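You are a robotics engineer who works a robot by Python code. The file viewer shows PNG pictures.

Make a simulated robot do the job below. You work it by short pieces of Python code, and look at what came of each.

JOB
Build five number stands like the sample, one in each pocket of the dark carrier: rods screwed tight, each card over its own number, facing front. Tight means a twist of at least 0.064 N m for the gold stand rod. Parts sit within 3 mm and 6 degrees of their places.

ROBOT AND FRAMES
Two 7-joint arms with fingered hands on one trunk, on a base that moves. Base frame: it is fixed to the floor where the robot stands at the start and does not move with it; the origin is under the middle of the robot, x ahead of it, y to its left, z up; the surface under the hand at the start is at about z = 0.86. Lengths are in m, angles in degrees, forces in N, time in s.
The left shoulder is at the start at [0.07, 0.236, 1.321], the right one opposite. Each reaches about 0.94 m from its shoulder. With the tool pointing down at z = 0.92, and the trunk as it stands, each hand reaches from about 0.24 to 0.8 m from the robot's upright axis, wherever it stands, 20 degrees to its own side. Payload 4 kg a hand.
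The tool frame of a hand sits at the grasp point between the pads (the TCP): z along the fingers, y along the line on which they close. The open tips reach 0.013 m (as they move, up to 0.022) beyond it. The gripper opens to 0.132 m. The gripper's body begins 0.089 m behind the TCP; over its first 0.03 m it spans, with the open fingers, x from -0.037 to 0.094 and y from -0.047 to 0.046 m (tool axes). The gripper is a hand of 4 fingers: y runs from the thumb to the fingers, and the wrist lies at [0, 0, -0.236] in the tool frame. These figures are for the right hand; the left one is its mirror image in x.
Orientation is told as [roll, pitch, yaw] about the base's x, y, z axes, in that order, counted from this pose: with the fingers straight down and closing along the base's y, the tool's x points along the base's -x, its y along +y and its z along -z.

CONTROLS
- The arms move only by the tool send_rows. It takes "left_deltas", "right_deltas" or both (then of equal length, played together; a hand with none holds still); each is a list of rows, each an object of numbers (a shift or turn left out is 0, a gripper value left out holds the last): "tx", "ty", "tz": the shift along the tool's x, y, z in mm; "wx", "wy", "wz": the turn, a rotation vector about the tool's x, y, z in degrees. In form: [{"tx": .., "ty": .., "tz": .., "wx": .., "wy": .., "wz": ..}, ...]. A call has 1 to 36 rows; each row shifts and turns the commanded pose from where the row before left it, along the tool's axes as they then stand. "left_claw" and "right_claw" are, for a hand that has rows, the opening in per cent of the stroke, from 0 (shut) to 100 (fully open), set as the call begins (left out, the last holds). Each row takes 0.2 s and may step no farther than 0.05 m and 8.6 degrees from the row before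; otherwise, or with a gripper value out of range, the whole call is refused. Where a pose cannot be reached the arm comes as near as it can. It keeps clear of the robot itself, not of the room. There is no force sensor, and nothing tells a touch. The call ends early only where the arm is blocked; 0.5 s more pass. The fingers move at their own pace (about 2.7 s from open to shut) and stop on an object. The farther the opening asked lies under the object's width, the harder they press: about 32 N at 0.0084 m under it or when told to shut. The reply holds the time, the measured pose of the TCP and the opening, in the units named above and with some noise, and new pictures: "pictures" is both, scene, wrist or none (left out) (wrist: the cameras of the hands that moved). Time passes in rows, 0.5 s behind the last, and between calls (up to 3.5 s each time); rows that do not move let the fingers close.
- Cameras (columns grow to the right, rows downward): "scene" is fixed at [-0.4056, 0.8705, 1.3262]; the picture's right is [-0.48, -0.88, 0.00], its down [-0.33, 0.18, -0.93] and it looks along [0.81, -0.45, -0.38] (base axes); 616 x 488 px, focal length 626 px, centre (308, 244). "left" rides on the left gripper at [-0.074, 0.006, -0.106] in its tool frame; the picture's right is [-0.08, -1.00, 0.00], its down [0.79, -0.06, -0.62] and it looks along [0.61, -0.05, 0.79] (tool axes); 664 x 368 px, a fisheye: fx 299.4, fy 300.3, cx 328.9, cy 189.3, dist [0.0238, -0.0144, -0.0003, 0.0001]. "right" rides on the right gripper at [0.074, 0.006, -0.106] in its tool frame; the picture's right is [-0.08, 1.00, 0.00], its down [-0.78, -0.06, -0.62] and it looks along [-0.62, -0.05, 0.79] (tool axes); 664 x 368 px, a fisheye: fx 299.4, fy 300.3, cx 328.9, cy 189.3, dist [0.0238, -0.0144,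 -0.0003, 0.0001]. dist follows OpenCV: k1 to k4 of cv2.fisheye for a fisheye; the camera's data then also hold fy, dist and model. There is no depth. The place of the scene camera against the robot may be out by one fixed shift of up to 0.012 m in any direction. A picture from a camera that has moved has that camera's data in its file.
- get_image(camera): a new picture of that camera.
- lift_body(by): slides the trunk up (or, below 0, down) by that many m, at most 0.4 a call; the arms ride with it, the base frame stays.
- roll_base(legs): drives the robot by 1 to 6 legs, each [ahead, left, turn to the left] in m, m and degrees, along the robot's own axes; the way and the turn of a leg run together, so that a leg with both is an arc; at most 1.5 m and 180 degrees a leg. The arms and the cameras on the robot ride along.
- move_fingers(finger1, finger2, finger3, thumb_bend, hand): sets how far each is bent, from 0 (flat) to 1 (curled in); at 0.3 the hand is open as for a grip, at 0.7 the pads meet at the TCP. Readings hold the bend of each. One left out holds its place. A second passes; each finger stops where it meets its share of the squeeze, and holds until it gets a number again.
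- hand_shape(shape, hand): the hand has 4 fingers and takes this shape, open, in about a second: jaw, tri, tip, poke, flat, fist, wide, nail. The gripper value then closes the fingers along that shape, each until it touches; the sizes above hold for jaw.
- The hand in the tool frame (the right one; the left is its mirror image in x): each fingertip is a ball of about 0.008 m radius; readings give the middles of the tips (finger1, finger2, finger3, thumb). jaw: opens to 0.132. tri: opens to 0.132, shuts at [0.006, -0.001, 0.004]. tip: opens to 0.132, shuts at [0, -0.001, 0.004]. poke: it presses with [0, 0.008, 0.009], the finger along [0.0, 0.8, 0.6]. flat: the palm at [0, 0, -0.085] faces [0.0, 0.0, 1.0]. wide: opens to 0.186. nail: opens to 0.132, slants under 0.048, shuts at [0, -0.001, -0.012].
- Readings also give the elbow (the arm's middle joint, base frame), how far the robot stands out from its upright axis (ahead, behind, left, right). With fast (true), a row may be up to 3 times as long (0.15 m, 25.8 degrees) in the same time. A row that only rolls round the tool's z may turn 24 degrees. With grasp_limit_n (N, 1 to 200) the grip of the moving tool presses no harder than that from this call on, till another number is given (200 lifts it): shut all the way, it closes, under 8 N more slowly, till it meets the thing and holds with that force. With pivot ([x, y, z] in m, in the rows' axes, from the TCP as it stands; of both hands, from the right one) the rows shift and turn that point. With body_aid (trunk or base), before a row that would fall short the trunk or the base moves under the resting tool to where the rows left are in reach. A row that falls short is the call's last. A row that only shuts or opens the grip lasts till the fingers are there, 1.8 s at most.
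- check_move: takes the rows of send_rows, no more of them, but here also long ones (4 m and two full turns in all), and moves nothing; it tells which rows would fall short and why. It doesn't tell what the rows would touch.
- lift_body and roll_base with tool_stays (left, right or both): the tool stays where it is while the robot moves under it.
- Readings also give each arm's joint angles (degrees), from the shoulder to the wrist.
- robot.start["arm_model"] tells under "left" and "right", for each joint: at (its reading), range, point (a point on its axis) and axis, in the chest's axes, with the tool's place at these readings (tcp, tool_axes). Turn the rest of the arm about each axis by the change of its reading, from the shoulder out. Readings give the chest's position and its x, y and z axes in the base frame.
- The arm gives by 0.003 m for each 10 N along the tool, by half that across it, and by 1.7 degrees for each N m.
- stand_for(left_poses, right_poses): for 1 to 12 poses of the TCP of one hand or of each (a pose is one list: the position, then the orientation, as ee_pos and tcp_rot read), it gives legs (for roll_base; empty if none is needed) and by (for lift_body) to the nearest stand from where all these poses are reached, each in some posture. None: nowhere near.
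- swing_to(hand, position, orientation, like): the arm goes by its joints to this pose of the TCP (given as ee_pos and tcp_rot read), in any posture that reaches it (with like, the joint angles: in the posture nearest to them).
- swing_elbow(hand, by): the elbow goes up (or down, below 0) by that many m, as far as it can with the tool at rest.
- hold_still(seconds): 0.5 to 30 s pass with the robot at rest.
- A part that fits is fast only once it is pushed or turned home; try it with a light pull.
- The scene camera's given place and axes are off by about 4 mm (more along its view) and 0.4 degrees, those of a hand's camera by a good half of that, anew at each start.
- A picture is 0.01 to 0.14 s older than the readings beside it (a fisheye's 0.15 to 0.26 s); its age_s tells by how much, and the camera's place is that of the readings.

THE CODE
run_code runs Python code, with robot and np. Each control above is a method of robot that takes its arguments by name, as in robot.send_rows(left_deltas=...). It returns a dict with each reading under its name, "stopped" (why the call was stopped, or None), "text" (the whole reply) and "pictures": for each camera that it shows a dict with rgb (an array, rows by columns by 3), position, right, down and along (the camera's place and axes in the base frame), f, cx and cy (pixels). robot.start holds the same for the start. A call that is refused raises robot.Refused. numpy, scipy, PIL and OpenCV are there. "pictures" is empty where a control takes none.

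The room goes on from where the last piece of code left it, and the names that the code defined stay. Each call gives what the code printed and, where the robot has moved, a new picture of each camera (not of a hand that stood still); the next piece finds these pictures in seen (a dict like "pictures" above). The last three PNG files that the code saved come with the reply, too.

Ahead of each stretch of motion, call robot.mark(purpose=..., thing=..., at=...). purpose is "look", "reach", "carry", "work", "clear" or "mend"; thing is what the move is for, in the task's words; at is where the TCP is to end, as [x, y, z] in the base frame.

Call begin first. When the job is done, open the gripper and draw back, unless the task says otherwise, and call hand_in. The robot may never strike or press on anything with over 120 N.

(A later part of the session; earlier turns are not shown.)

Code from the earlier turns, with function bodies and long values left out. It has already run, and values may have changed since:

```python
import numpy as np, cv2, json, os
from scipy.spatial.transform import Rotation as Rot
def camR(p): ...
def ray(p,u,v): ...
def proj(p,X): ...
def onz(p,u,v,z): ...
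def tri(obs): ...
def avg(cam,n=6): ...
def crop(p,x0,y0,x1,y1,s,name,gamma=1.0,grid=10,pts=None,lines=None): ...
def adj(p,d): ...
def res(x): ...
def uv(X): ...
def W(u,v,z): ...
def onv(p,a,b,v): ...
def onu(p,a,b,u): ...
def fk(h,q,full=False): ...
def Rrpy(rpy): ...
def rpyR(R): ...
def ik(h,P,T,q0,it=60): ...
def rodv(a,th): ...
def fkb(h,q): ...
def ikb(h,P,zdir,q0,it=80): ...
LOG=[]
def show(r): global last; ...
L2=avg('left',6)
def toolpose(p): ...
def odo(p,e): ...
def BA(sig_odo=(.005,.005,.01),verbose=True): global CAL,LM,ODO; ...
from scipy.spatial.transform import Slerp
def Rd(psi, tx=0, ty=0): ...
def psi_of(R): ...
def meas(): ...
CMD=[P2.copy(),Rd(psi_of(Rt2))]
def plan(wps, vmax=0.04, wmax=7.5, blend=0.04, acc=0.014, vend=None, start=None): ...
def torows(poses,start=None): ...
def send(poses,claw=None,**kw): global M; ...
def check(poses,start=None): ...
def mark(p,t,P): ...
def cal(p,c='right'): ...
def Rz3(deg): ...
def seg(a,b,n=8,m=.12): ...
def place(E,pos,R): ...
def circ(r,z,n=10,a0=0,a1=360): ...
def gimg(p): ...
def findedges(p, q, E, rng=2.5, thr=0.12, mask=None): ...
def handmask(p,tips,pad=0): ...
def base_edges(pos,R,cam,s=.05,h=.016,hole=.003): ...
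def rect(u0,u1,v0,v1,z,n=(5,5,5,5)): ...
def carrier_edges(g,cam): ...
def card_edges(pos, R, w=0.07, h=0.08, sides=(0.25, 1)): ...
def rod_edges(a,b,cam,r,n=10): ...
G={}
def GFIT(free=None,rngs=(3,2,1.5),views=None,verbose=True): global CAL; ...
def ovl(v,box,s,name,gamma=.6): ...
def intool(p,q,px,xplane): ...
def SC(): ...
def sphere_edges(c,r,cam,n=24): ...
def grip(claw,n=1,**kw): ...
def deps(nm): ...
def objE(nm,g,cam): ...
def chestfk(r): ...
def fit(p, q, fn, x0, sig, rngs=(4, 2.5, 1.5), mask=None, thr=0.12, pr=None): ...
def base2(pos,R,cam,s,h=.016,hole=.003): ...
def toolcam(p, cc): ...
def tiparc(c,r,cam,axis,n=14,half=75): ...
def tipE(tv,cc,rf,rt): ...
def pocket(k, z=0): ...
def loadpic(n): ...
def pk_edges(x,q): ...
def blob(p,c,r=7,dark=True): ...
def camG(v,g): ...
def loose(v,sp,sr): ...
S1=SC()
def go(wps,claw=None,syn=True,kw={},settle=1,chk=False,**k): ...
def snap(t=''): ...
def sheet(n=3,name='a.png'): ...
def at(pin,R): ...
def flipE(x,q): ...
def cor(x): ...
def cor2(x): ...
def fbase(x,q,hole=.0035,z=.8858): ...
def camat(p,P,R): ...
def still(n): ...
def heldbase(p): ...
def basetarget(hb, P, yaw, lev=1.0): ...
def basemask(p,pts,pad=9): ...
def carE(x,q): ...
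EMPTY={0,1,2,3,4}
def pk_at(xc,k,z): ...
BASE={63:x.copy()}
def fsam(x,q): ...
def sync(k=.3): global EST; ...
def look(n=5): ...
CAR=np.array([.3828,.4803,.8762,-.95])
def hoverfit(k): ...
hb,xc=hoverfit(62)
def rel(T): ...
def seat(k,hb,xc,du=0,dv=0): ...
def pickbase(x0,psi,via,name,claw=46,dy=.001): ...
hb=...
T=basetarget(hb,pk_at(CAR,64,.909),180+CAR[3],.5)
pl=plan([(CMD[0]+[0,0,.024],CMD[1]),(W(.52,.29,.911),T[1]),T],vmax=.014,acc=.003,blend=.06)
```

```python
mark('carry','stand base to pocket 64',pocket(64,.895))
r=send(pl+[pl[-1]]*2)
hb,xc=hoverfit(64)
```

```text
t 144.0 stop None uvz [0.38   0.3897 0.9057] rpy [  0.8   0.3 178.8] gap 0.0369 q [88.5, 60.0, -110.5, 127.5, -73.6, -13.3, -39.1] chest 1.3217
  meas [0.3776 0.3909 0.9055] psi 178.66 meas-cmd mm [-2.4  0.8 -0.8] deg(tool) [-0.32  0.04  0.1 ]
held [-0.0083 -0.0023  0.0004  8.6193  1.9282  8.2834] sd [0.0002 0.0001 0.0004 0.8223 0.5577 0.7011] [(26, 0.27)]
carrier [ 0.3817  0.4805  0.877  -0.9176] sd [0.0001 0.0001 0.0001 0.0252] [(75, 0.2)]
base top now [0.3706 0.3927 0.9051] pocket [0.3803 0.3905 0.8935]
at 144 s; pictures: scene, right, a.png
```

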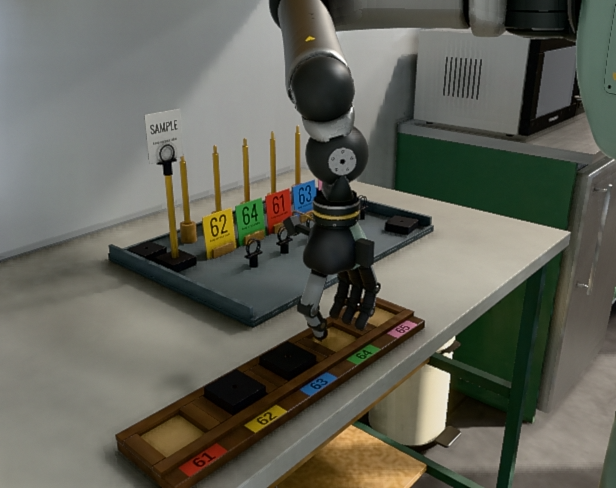

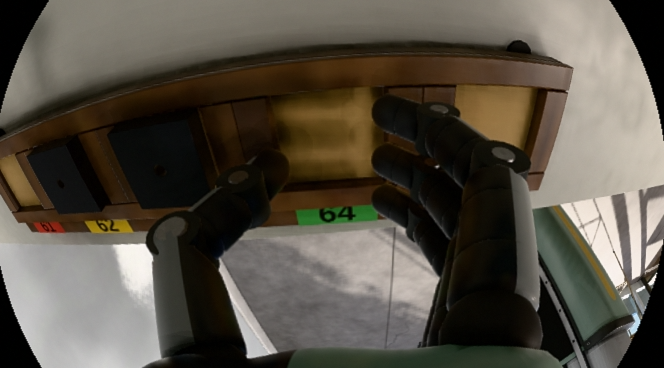

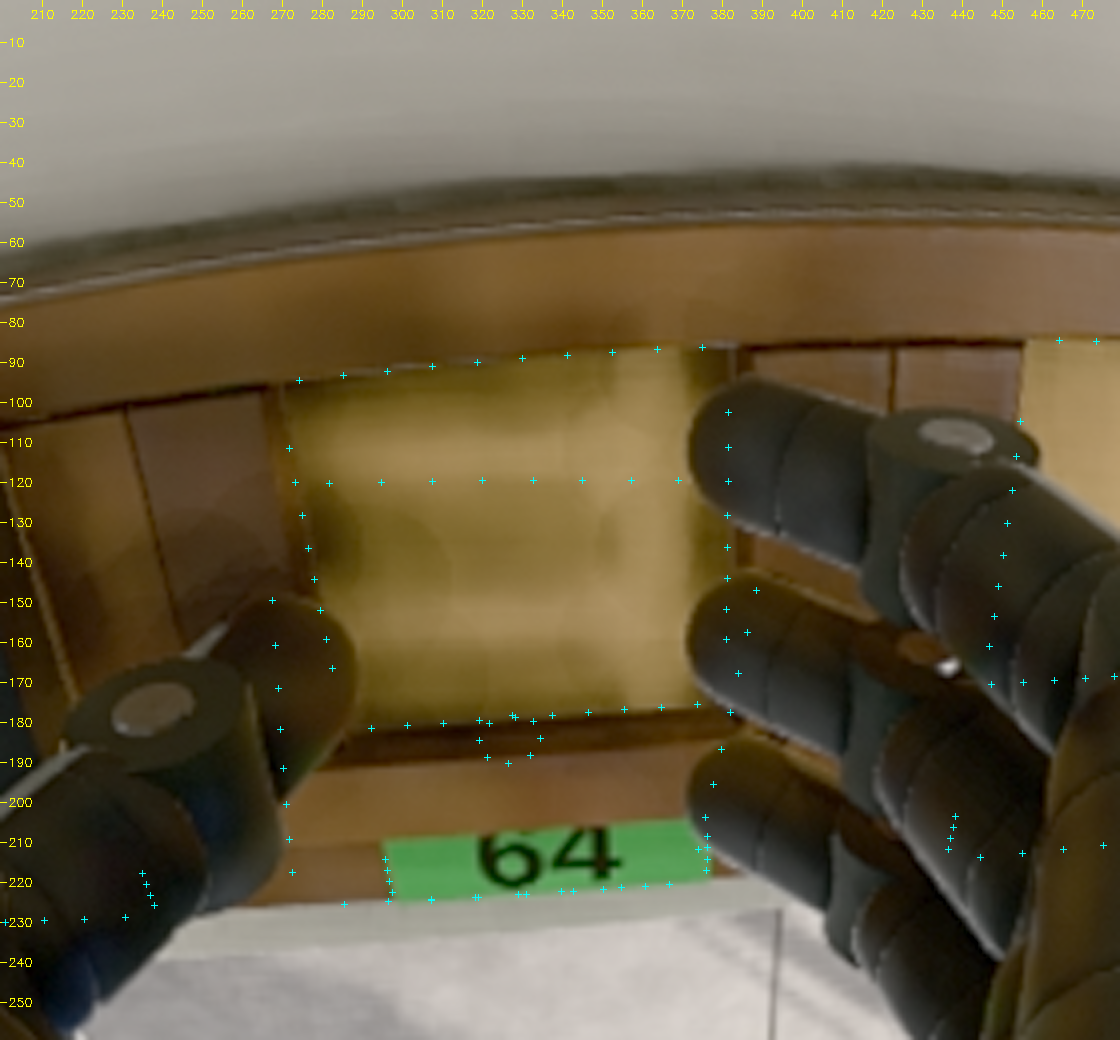

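```python
s=avg('scene',8);l=avg('left',8)
crop(s,270,190,440,340,8,'a.png',.5)
crop(l,560,140,664,300,8,'b.png',.6)
crop(L2,560,140,664,300,8,'c.png',.6)
print(proj(cal(l,'left'),W(.586,.108,.885)),proj(cal(l,'left'),W(.562,-.044,.885)))
for L_ in LOG[-22:]: print(L_['clock'],L_['right_finger_gap'],L_['right_bend'],L_['right_joint angles'])
```

```text
[664.3045 200.4041] [641.1258 237.644 ]
93.6 0.0626 [0.04, 0.51, 0.0, 0.51] [108.8, 94.8, -132.2, 116.2, -69.2, -11.6, 4.0]
95.2 0.0626 [0.05, 0.51, 0.0, 0.51] [105.4, 97.6, -120.1, 119.6, -77.9, -9.1, 6.2]
96.4 0.0626 [0.03, 0.51, 0.0, 0.51] [106.4, 97.5, -117.3, 122.2, -81.5, -7.0, 9.3]
97.3 0.1309 [0.29, 0.31, 0.29, 0.32] [106.4, 97.5, -117.3, 122.2, -81.4, -7.0, 9.2]
99.6 0.0631 [0.52, 0.51, 0.52, 0.5] [106.4, 97.5, -117.3, 122.2, -81.5, -7.0, 9.2]
101.2 0.0626 [0.51, 0.51, 0.51, 0.51] [99.0, 93.5, -123.5, 115.3, -67.6, -10.0, 4.5]
102.3 0.0469 [0.55, 0.56, 0.56, 0.56] [99.0, 93.5, -123.5, 115.3, -67.6, -10.0, 4.4]
103.8 0.0465 [0.56, 0.56, 0.56, 0.56] [100.5, 95.1, -119.9, 117.4, -72.7, -9.0, 5.6]
107.7 0.0461 [0.56, 0.56, 0.56, 0.56] [92.4, 49.3, -112.4, 111.2, -69.5, -5.0, 45.1]
108.9 0.0461 [0.56, 0.56, 0.56, 0.56] [91.1, 48.6, -112.9, 109.8, -69.1, -5.7, 45.2]
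110.6 0.0619 [0.52, 0.51, 0.51, 0.52] [91.0, 48.6, -112.9, 109.8, -69.1, -5.7, 45.2]
113.8 0.0574 [0.53, 0.53, 0.52, 0.52] [100.0, 79.7, -118.9, 88.4, -70.9, 3.3, -18.4]
115.4 0.0581 [0.53, 0.53, 0.52, 0.52] [94.8, 76.9, -120.1, 85.1, -65.2, 3.8, -18.9]
116.7 0.0478 [0.57, 0.57, 0.57, 0.54] [94.7, 76.9, -120.1, 85.0, -65.1, 3.9, -18.8]
121.8 0.0477 [0.57, 0.57, 0.57, 0.54] [96.0, 74.1, -117.5, 122.3, -70.4, -9.1, 28.1]
126.7 0.0475 [0.57, 0.57, 0.57, 0.54] [91.8, 37.0, -112.3, 91.6, -68.9, 1.1, 39.7]
128.1 0.0476 [0.57, 0.57, 0.57, 0.54] [90.9, 37.3, -112.4, 91.0, -68.0, 1.0, 38.7]
129.6 0.0632 [0.51, 0.51, 0.5, 0.51] [90.8, 37.4, -112.4, 90.9, -68.0, 1.2, 38.6]
134.2 0.0616 [0.51, 0.51, 0.51, 0.51] [75.1, 122.8, -104.4, 124.1, -63.6, -7.9, -100.1]
135.6 0.0616 [0.51, 0.51, 0.51, 0.51] [74.7, 119.9, -110.5, 121.5, -57.5, -10.1, -100.9]
136.9 0.0472 [0.56, 0.56, 0.56, 0.56] [74.7, 119.9, -110.5, 121.5, -57.6, -10.2, -100.9]
144.0 0.0369 [0.59, 0.59, 0.59, 0.59] [88.5, 60.0, -110.5, 127.5, -73.6, -13.3, -39.1]
at 144 s; pictures: a.png, b.png, c.png
```

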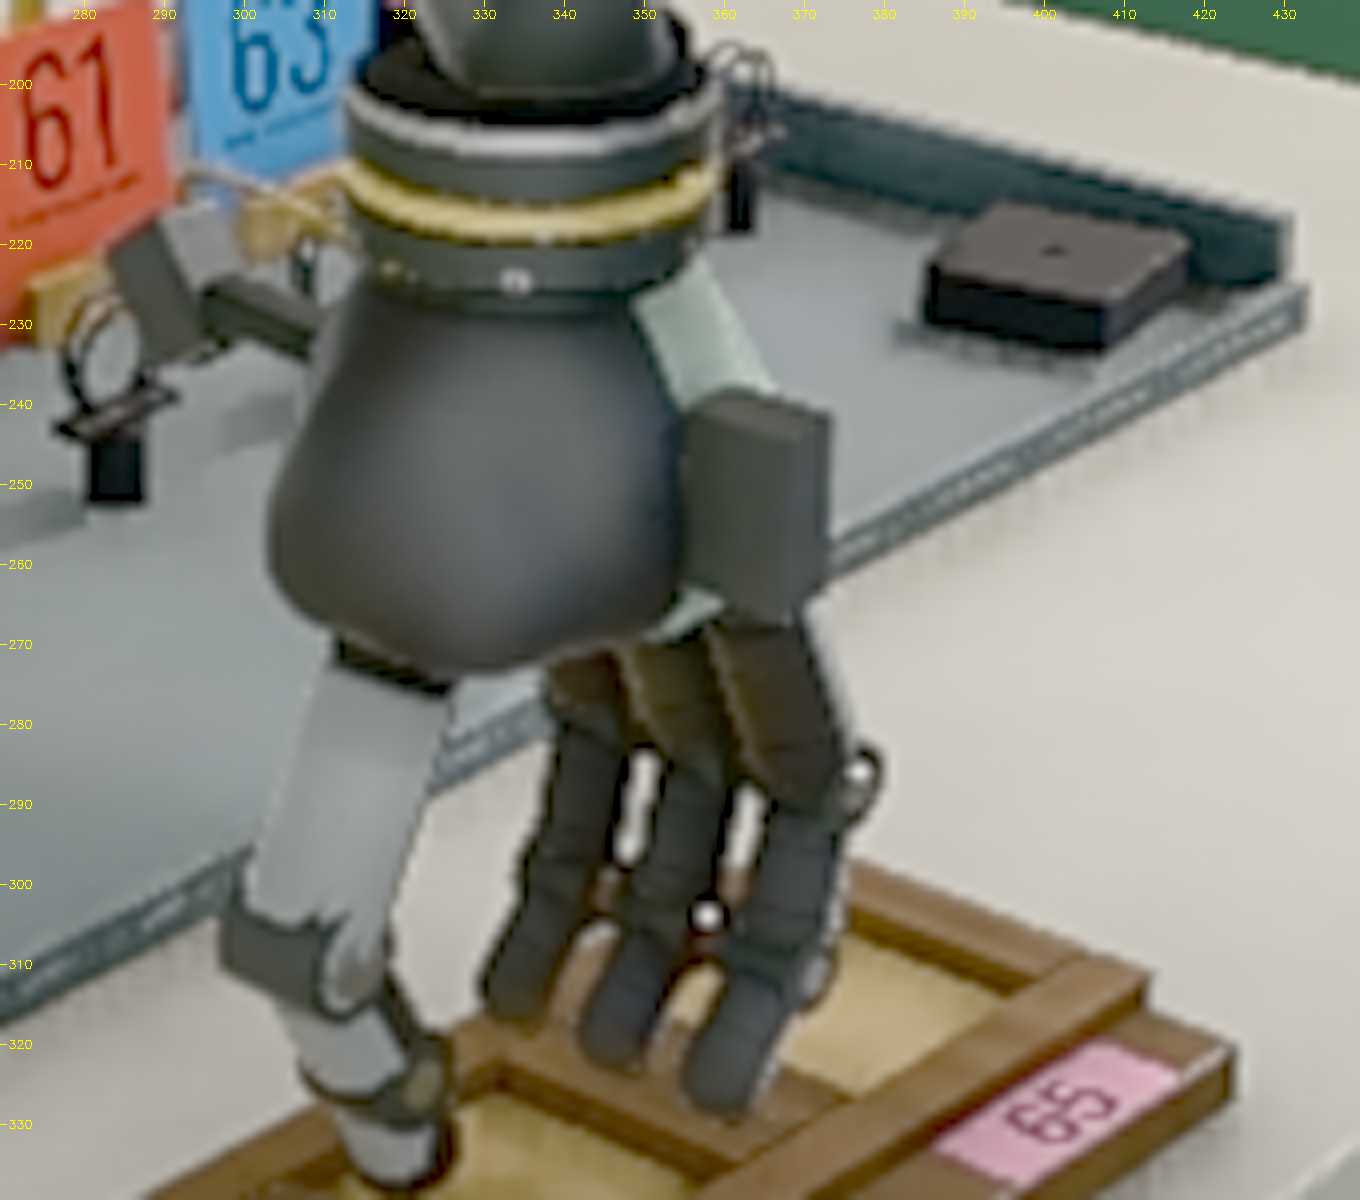

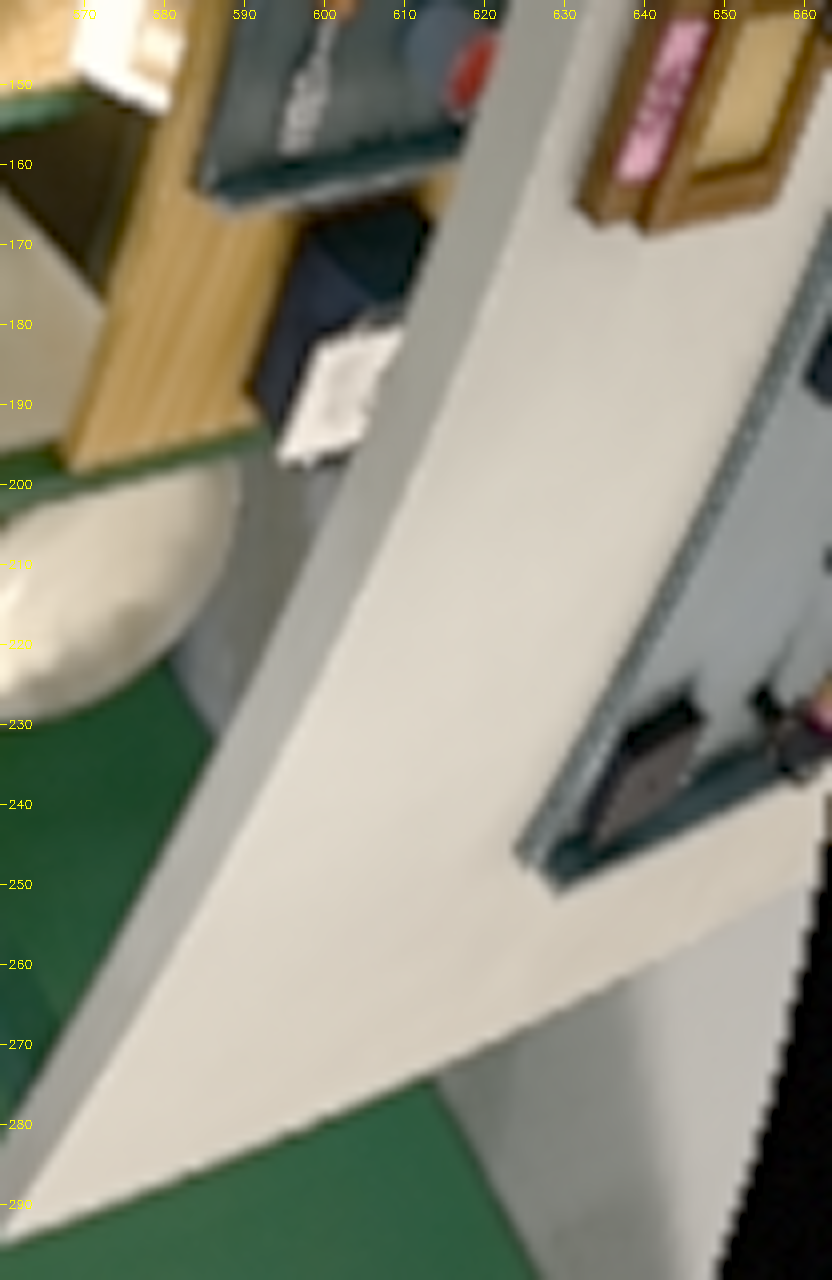

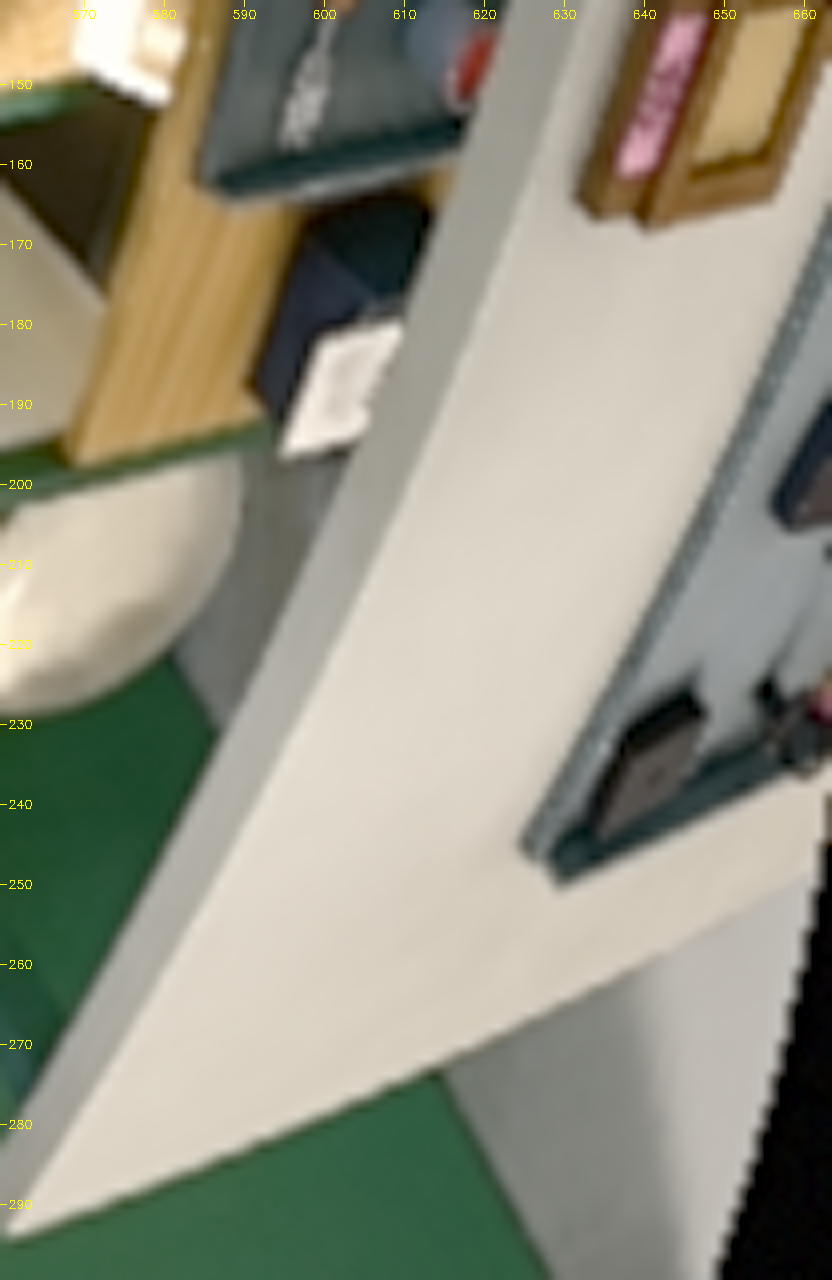

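```python
_send=send
def send(poses,claw=None,**kw):
    t0=last['clock'];r=_send(poses,claw,**kw);print('  rows',len(poses),'dt',round(r['clock']-t0,1));return r
mark('mend','dropped stand base',W(.572,.16,.884))
Rg=Rd(175,-.8)
r=go([(CMD[0]+[0,0,.03],CMD[1]),(W(.52,.30,.95),Rg),(W(.572,.16,.935),Rg)],claw=46,blend=.05,acc=.011,settle=2)
p,q=look(5);crop(p,180,20,500,240,4,'a.png',.5,20);
```

```text
t 147.1 stop None uvz [0.572  0.159  0.9342] rpy [  0.8  -0.1 175.4] gap 0.0605 q [77.0, 116.6, -98.9, 127.4, -70.7, -7.6, -92.2] chest 1.3236
  meas [0.5725 0.1611 0.9329] psi 175.22 meas-cmd mm [ 0.5  1.1 -2.1] deg(tool) [ 0.07 -0.01 -0.22]
  rows 15 dt 3.1
at 147 s; pictures: scene, right, a.png
```

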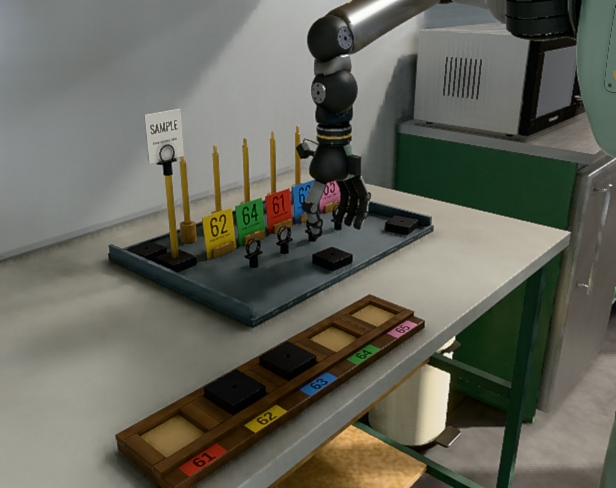

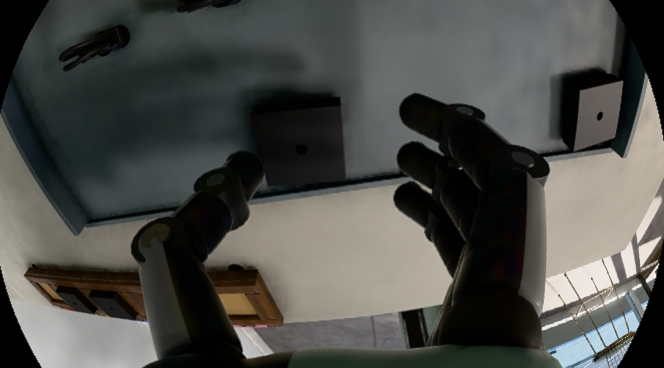

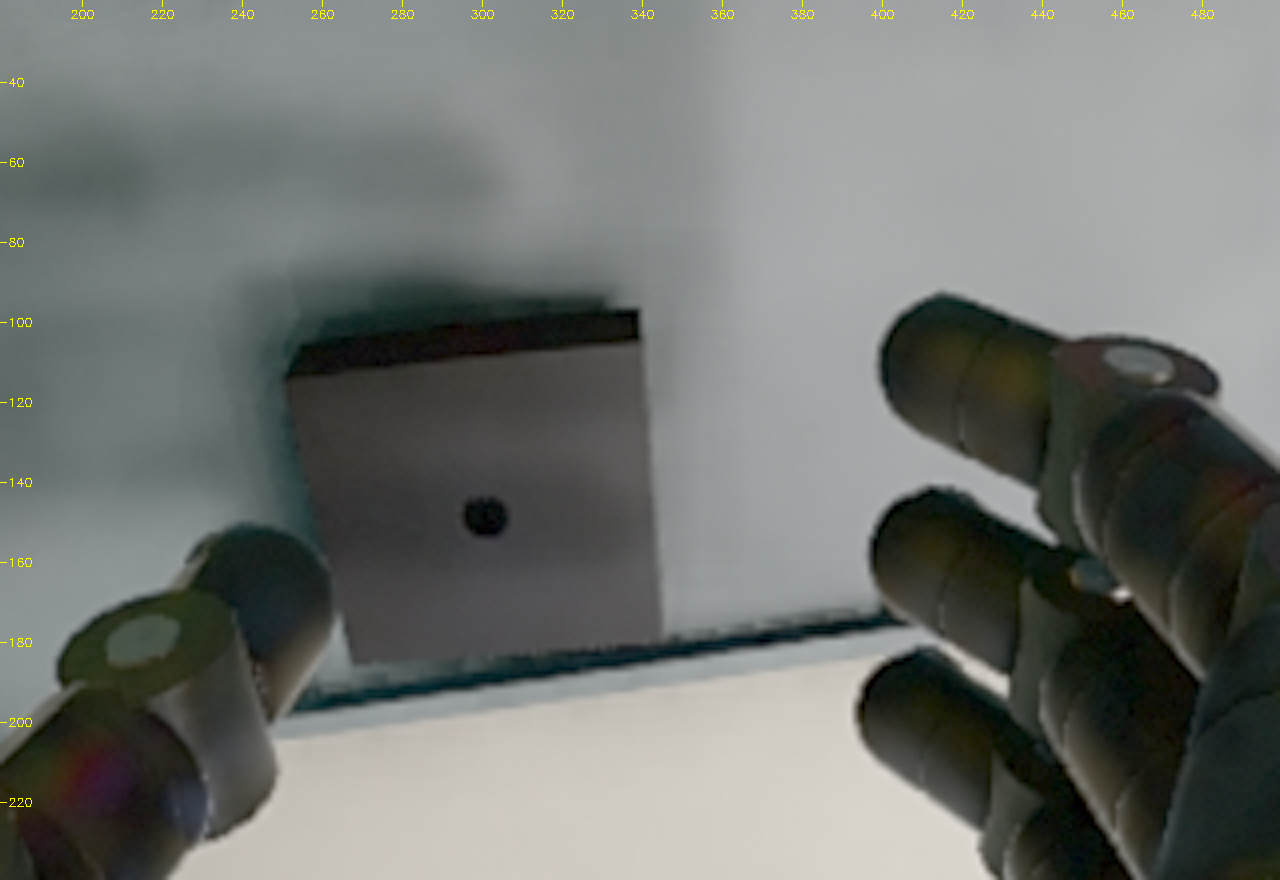

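```python
def tail(pl,start=None,n=2):
    # ease out, so that the arm has settled when the picture is taken
    a=pl[-2] if len(pl)>1 else(start or CMD);b=pl[-1];sl=Slerp([0,1],Rot.from_matrix([a[1],b[1]]))
    fs={1:[.85,1],2:[.75,.96,1]}[n]
    return pl[:-1]+[(a[0]+f*(b[0]-a[0]),sl(f).as_matrix()) for f in fs]
def go(wps,claw=None,syn=True,kw={},settle=1,chk=False,**k):
    if syn: sync()
    pl=plan(wps,**k)
    if settle: pl=tail(pl,n=settle)
    if chk: assert check(pl)['text'].startswith('every')
    return send(pl,claw,**kw)
x,sd=fit(p,q,fbase,[*uv(onz(q,301,148.5,.8858))[:2],-3],[.003,.003,4],rngs=(6,3,1.5),pr='base')
Rg=Rd(180+x[2],-.8);Pg=W(x[0],x[1],.8832)+Rg@[0,.001,0]
go([(Pg+[0,0,.018],Rg),(Pg,Rg)],vmax=.015,acc=.008,blend=.01,syn=False)
r=grip(25,grasp_limit_n=200);print(r['right_fingertips'])
r=show(robot.hold_still(seconds=1));print(r['right_fingertips'])
ims=[]
def holerow(t):
    p=avg('right',2);h=blob(p,(329,171),11);print(t,'hole',h,last['right_fingertips'],last['right_bend']);c=crop(p,220,80,440,240,2.2,None,.45,0);ims.append(c);return h
h0=holerow('closed')
mark('carry','stand base to pocket 64',pocket(64,.895))
go([(CMD[0]+[0,0,.009],CMD[1])],vmax=.005,acc=.003,settle=0);h=holerow('lifted')
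if abs(h[1]-h0[1])<4:
    go([(W(.552,.25,.893),Rd(179,-.8))],vmax=.014,acc=.003,settle=0);h=holerow('moved')
sheet(3)
```

```text
base [ 0.5579  0.1797 -3.7998] sd [0.0001 0.0001 0.3019] [(35, 0.37)]
t 148.7 stop None uvz [0.5584 0.1787 0.8827] rpy [  0.6   0.2 176.3] gap 0.0605 q [74.2, 109.2, -106.8, 124.9, -61.0, -13.2, -90.7] chest 1.3236
  meas [0.5587 0.1798 0.8826] psi 176.08 meas-cmd mm [ 0.9  1.1 -0.6] deg(tool) [0.26 0.18 0.12]
  rows 7 dt 1.6
t 149.8 stop None uvz [0.56   0.1785 0.8818] rpy [  0.7   0.2 176.3] gap 0.0467 q [74.2, 109.0, -106.9, 124.7, -61.0, -13.2, -90.7] chest 1.3236
  meas [0.5591 0.1806 0.882 ] psi 176.12 meas-cmd mm [ 1.3  1.9 -1.2] deg(tool) [0.22 0.2  0.08]
  rows 1 dt 1.1
[[0.023, 0.0319, 0.0045], [-0.0001, 0.0319, 0.0043], [-0.0225, 0.0328, 0.0051], [0.0011, -0.032, 0.0027]]
t 150.8 stop None uvz [0.5601 0.178  0.8818] rpy [  0.7   0.2 176.3] gap 0.0467 q [74.2, 109.1, -106.9, 124.7, -60.9, -13.2, -90.7] chest 1.3236
[[0.0225, 0.0313, 0.0051], [-0.0002, 0.0308, 0.0054], [-0.0233, 0.0304, 0.0044], [0.0011, -0.032, 0.0027]]
closed hole [331.2709 175.3862] [[0.0225, 0.0313, 0.0051], [-0.0002, 0.0308, 0.0054], [-0.0233, 0.0304, 0.0044], [0.0011, -0.032, 0.0027]] [0.56, 0.56, 0.56, 0.56]
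t 151.9 stop None uvz [0.5576 0.1774 0.8927] rpy [  0.8   0.  176.2] gap 0.0468 q [74.3, 110.1, -104.9, 125.9, -63.0, -12.5, -90.1] chest 1.3236
  meas [0.5585 0.1781 0.8931] psi 176.23 meas-cmd mm [ 0.7 -0.6  0.9] deg(tool) [ 0.05  0.1  -0.03]
  rows 4 dt 1.1
lifted hole [331.5191 175.1582] [[0.0225, 0.0313, 0.0051], [-0.0002, 0.0308, 0.0054], [-0.0233, 0.0304, 0.0044], [0.0011, -0.032, 0.0027]] [0.56, 0.56, 0.56, 0.56]
t 154.4 stop None uvz [0.5521 0.2504 0.891 ] rpy [  0.9  -0.1 179. ] gap 0.0468 q [74.4, 97.7, -100.8, 122.2, -67.2, -11.7, -83.0] chest 1.3232
  meas [0.5511 0.2501 0.892 ] psi 179.02 meas-cmd mm [-0.9  0.1 -1. ] deg(tool) [-0.2  -0.12 -0.02]
  rows 10 dt 2.5
moved hole [331.1274 175.2877] [[0.0225, 0.0313, 0.0051], [-0.0002, 0.0308, 0.0054], [-0.0233, 0.0304, 0.0044], [0.0011, -0.032, 0.0027]] [0.56, 0.56, 0.56, 0.56]
at 154 s; pictures: scene, right, a.png
```

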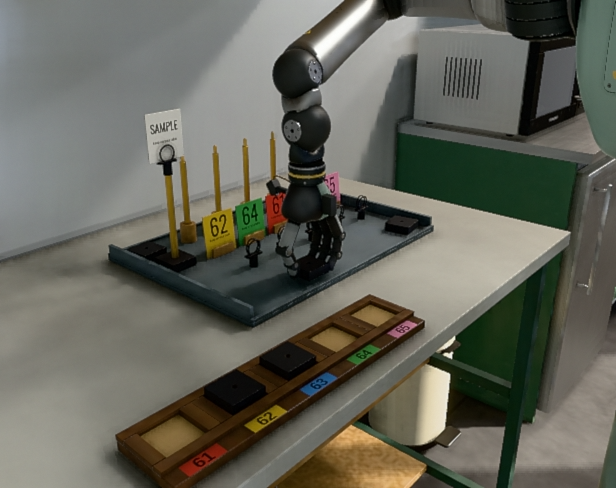

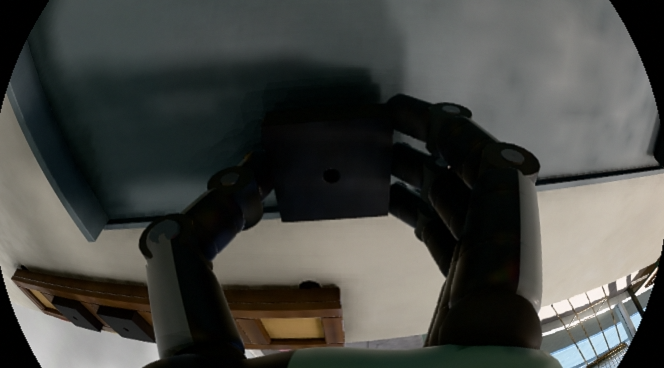

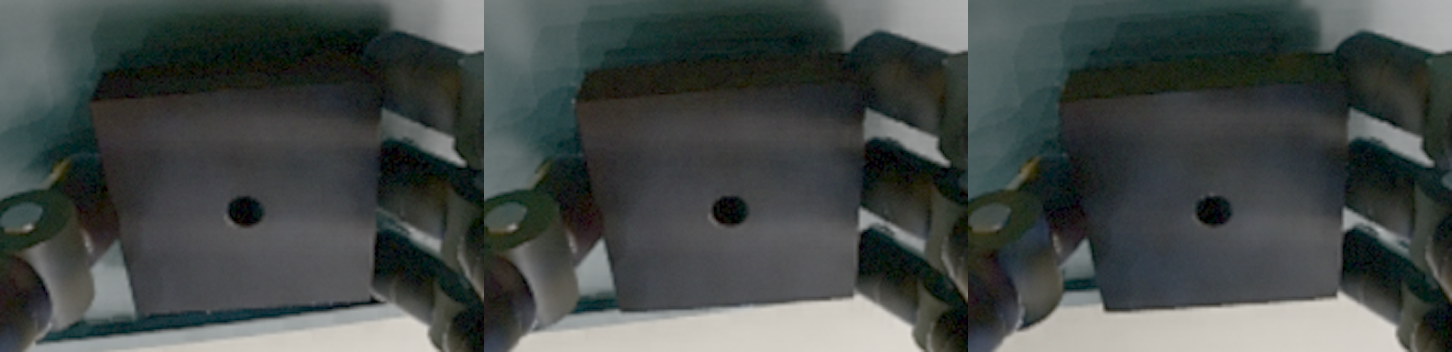

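```python
p,q=look(3);hb,pts=heldbase(p)
T=basetarget(hb,pk_at(CAR,64,.909),180+CAR[3],.5)
go([(W(.546,.262,.906),T[1]),(W(.50,.31,.908),T[1]),T],vmax=.014,acc=.003,blend=.03,settle=2);h=holerow('over pocket')
if last['right_finger_gap']>.044: hb,xc=hoverfit(64)
```

```text
held [ 0.0002  0.0001 -0.0045  1.4035 -0.1496  0.376 ] sd [0.0002 0.0001 0.0003 0.454  0.4618 0.2472] [(33, 0.24)]
t 159.2 stop None uvz [0.3811 0.3913 0.9056] rpy [  0.7   0.3 179.4] gap 0.0468 q [84.7, 60.7, -106.3, 126.8, -75.2, -14.3, -40.8] chest 1.3252
  meas [0.3802 0.3921 0.905 ] psi 179.33 meas-cmd mm [-0.9  1.7  0.5] deg(tool) [0.   0.26 0.1 ]
  rows 24 dt 4.8
over pocket hole [330.5559 176.0236] [[0.0225, 0.0313, 0.0051], [-0.0002, 0.0308, 0.0054], [-0.0233, 0.0304, 0.0044], [0.0011, -0.032, 0.0027]] [0.56, 0.56, 0.56, 0.56]
held [ 0.0002 -0.0001 -0.0046  0.7962  0.3894  0.0472] sd [0.0001 0.0001 0.0002 0.434  0.341  0.1977] [(34, 0.16)]
carrier [ 0.3816  0.4804  0.8775 -0.9616] sd [0.0001 0.0001 0.0001 0.0299] [(73, 0.29)]
base top now [0.3808 0.3918 0.9099] pocket [0.3801 0.3904 0.8935]
at 159 s; pictures: scene, right, a.png
```

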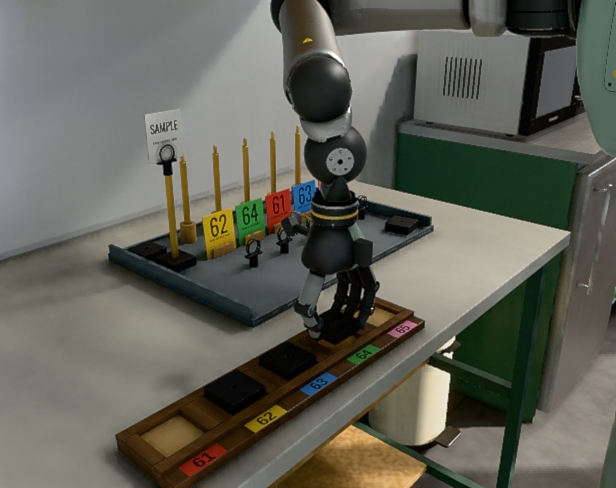

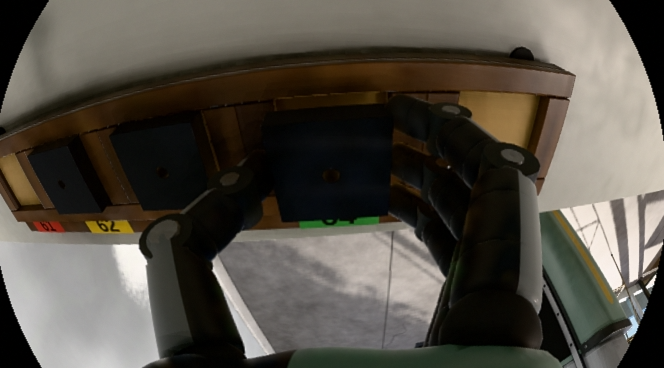

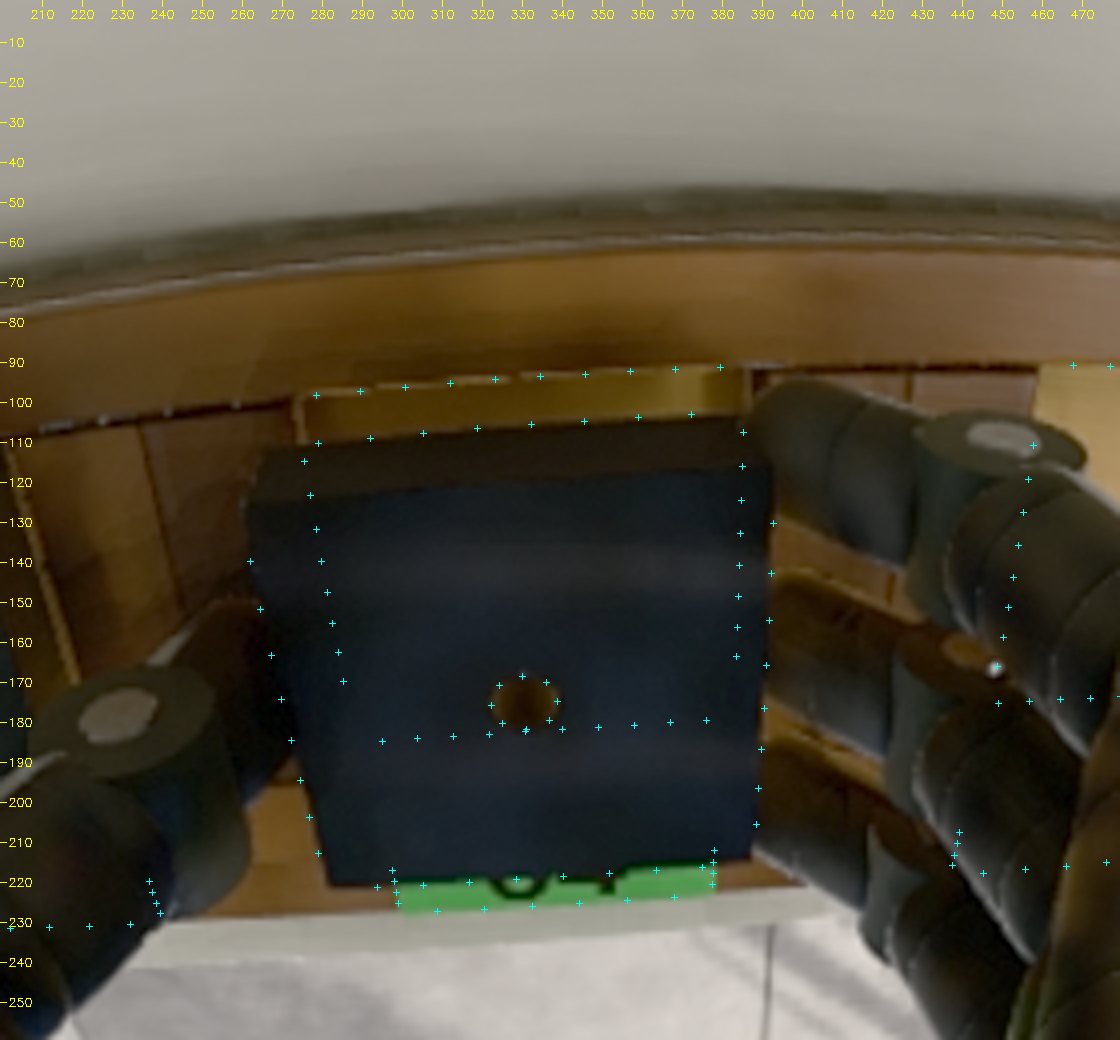

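```python
xc[2]=.8765
seat(64,hb,xc)
crop(avg('scene',3),250,290,420,400,7,'b.png',.5);
```

```text
t 160.3 stop None uvz [0.3799 0.3893 0.8955] rpy [  0.6  -0.4 179. ] gap 0.0468 q [83.5, 61.2, -106.4, 126.3, -73.7, -14.8, -41.7] chest 1.3253
  meas [0.3802 0.3901 0.897 ] psi 178.9 meas-cmd mm [-0.   0.7  1.7] deg(tool) [-0.25  0.02  0.23]
  rows 5 dt 1.1
t 162.0 stop None uvz [0.3791 0.3889 0.8953] rpy [  0.4  -0.5 179. ] gap 0.062 q [83.5, 61.3, -106.4, 126.3, -73.5, -15.0, -41.8] chest 1.3243
  meas [0.3783 0.3907 0.8972] psi 178.95 meas-cmd mm [-1.9  1.4  1.9] deg(tool) [-0.03 -0.12  0.18]
  rows 1 dt 1.7
placed [ 0.3794  0.3899 -0.8518  0.8939] sd [0.0001 0.0001 0.1795 0.0002] [(40, 0.19)]
at 162 s; pictures: scene, right, a.png, b.png
```

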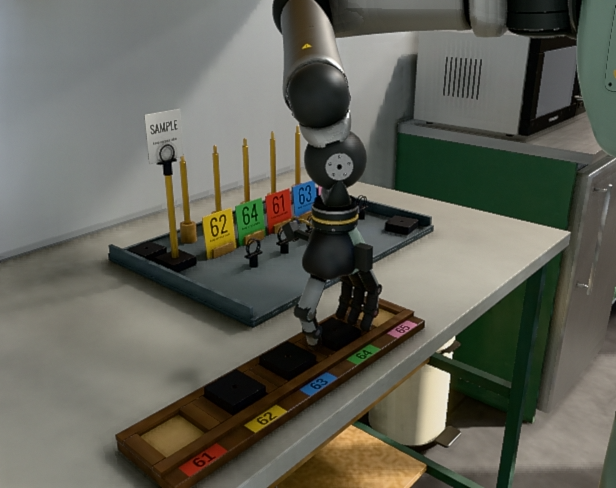

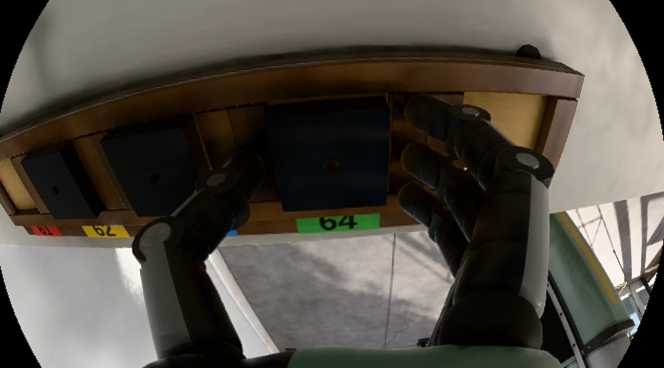

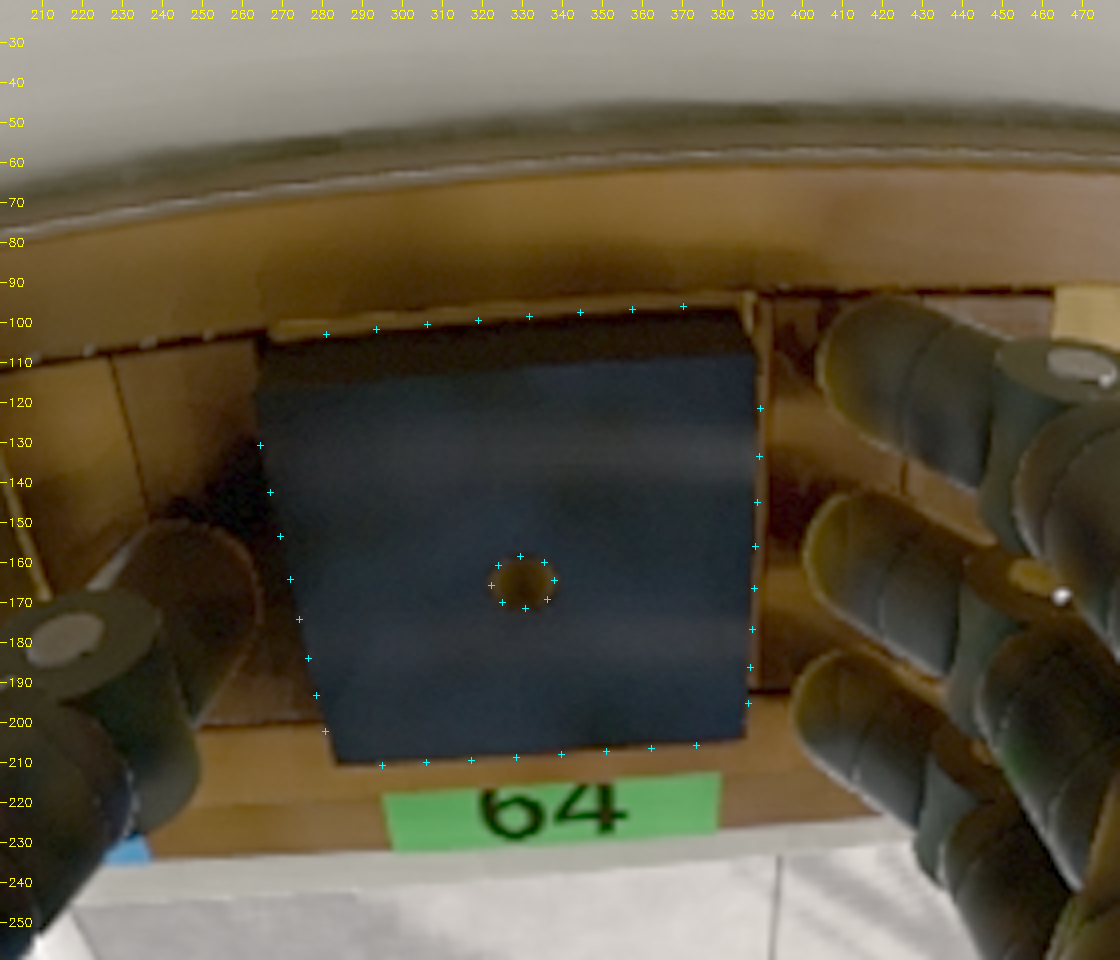

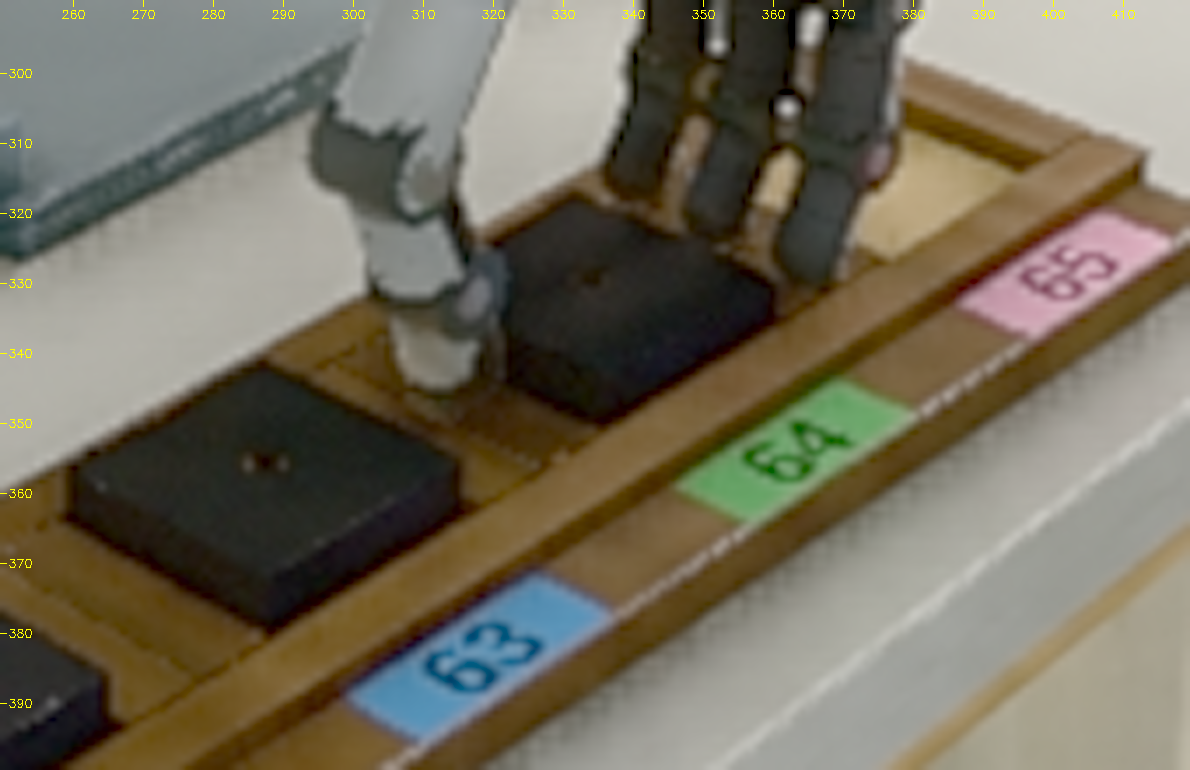

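```python
for k,px in dict(r1sh=(182.5,161.3),r2sh=(215,153),r2tip=(214.5,144.5),r3tip=(244.5,138)).items(): print(k,uv(onu(S1,*px,.8355)))
for k,px in dict(clipbot=(168,174),bar=(166.7,161),ringtop=(167,144.3),sTL=(144.5,114),sTR=(180,108.3),sBL=(149.5,163.5),sBR=(183.5,156)).items(): print(k,uv(onu(S1,*px,.7597)))
print('holder top',uv(onu(S1,188,222.5,.835)))
mark('clear','stand base in pocket 64',CMD[0]+[0,0,.08])
r=show(robot.lift_body(by=.08));CMD[0]=CMD[0]+[0,0,.08];sync(1)
RODS={i:np.array([.8350+.00112*(i-1),.2831-.08*(i-1)]) for i in range(1,6)}
Pg=W(*RODS[1],1.016)
mark('reach','gold stand rod',Pg)
r=go([(W(.56,.30,1.05),Rd(130)),(W(.70,.272,1.085),Rd(90)),(W(RODS[1][0],RODS[1][1]-.002,1.078),Rd(90))],claw=24,blend=.06,acc=.011,settle=2,chk=True)
p,q=look(6);s=avg('scene',4)
crop(p,200,0,460,220,5,'a.png',.6);crop(s,130,60,270,260,6,'b.png',.7);print(r['right_fingertips'])
```

```text
r1sh [0.8355 0.2823 1.0273]
r2sh [0.8355 0.2035 1.0281]
r2tip [0.8355 0.2036 1.0449]
r3tip [0.8355 0.1246 1.0441]
clipbot [0.7597 0.3708 1.0365]
bar [0.7597 0.3711 1.0589]
ringtop [0.7597 0.3676 1.0865]
sTL [0.7597 0.405  1.1417]
sTR [0.7597 0.3356 1.1412]
sBL [0.7597 0.4049 1.0615]
sBR [0.7597 0.336  1.0607]
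holder top [0.835  0.2811 0.9059]
t 163.5 stop None uvz [0.3787 0.3887 0.9744] rpy [  0.5  -0.6 179. ] gap 0.0613 q [85.2, 61.2, -108.4, 126.5, -72.7, -14.5, -41.6] chest 1.4026
21 rows: every row is in reach
right fingertips at the last pose, as now bent (base frame): [[0.662, 0.515, 1.073], [0.654, 0.536, 1.074], [0.647, 0.558, 1.074], [0.729, 0.563, 1.075]]
t 169.0 stop stopped in row 17 (right hand): the arm was blocked; the commanded pose is now the measured one uvz [0.7809 0.2784 1.0772] rpy [ 0.8 -0.3 90.1] gap 0.0308 q [-24.0, 96.2, 13.2, 73.0, -81.1, 9.4, -30.4] chest 1.4024
clock: 169.0
left_ee_pos: [-0.4973, 0.4082, 1.2216]
left_tcp_rot: [0.0, 0.2, 93.7]
left_finger_gap: 0.1319
left_shape: jaw
left_bend: [0.3, 0.3, 0.3, 0.3]
left_fingertips: [[-0.0231, 0.0733, 0.0048], [-0.0002, 0.0736, 0.0051], [0.023, 0.074, 0.0042], [0.0003, -0.0754, 0.0042]]
left_joint angles: [13.0, 126.5, -12.2, 130.5, -67.5, 28.5, -141.9]
left_elbow: [-0.5488, 0.1258, 1.6055]
right_ee_pos: [0.6404, 0.5264, 1.0772]
right_tcp_rot: [0.8, -0.3, 109.9]
right_finger_gap: 0.0308
right_shape: jaw
right_bend: [0.61, 0.6, 0.61, 0.61]
right_fingertips: [[0.0234, 0.0242, 0.0049], [0.0001, 0.0236, 0.0052], [-0.0237, 0.0233, 0.0052], [0.0003, -0.0249, 0.004]]
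right_joint angles: [-24.0, 96.2, 13.2, 73.0, -81.1, 9.4, -30.4]
right_elbow: [0.5457, 0.2566, 1.4288]
right joints allow a turn about the tool's z of: [200.0, -210.0]
trunk travel left (down, up): [-0.882, 0.058]
robot x, y, heading: [-0.0313, 0.1041, 93.9]
stands out: [0.433, 0.288, 0.601, 0.762]
chest position: [-0.0247, 0.1088, 1.4024]
chest axes: [[-0.0667, 0.9978, -0.0017], [-0.9978, -0.0667, 0.001], [0.0008, 0.0018, 1.0]]
stopped in row 17 (right hand): the arm was blocked; the commanded pose is now the measured one
  meas [0.7805 0.2795 1.0769] psi 90.07 meas-cmd mm [-54.5  -1.6  -1.1] deg(tool) [-0.71 -0.23 -0.07]
  rows 21 dt 5.5
[[0.0234, 0.0242, 0.0049], [0.0001, 0.0236, 0.0052], [-0.0237, 0.0233, 0.0052], [0.0003, -0.0249, 0.004]]
at 169 s; pictures: scene, right, left, a.png, b.png
```

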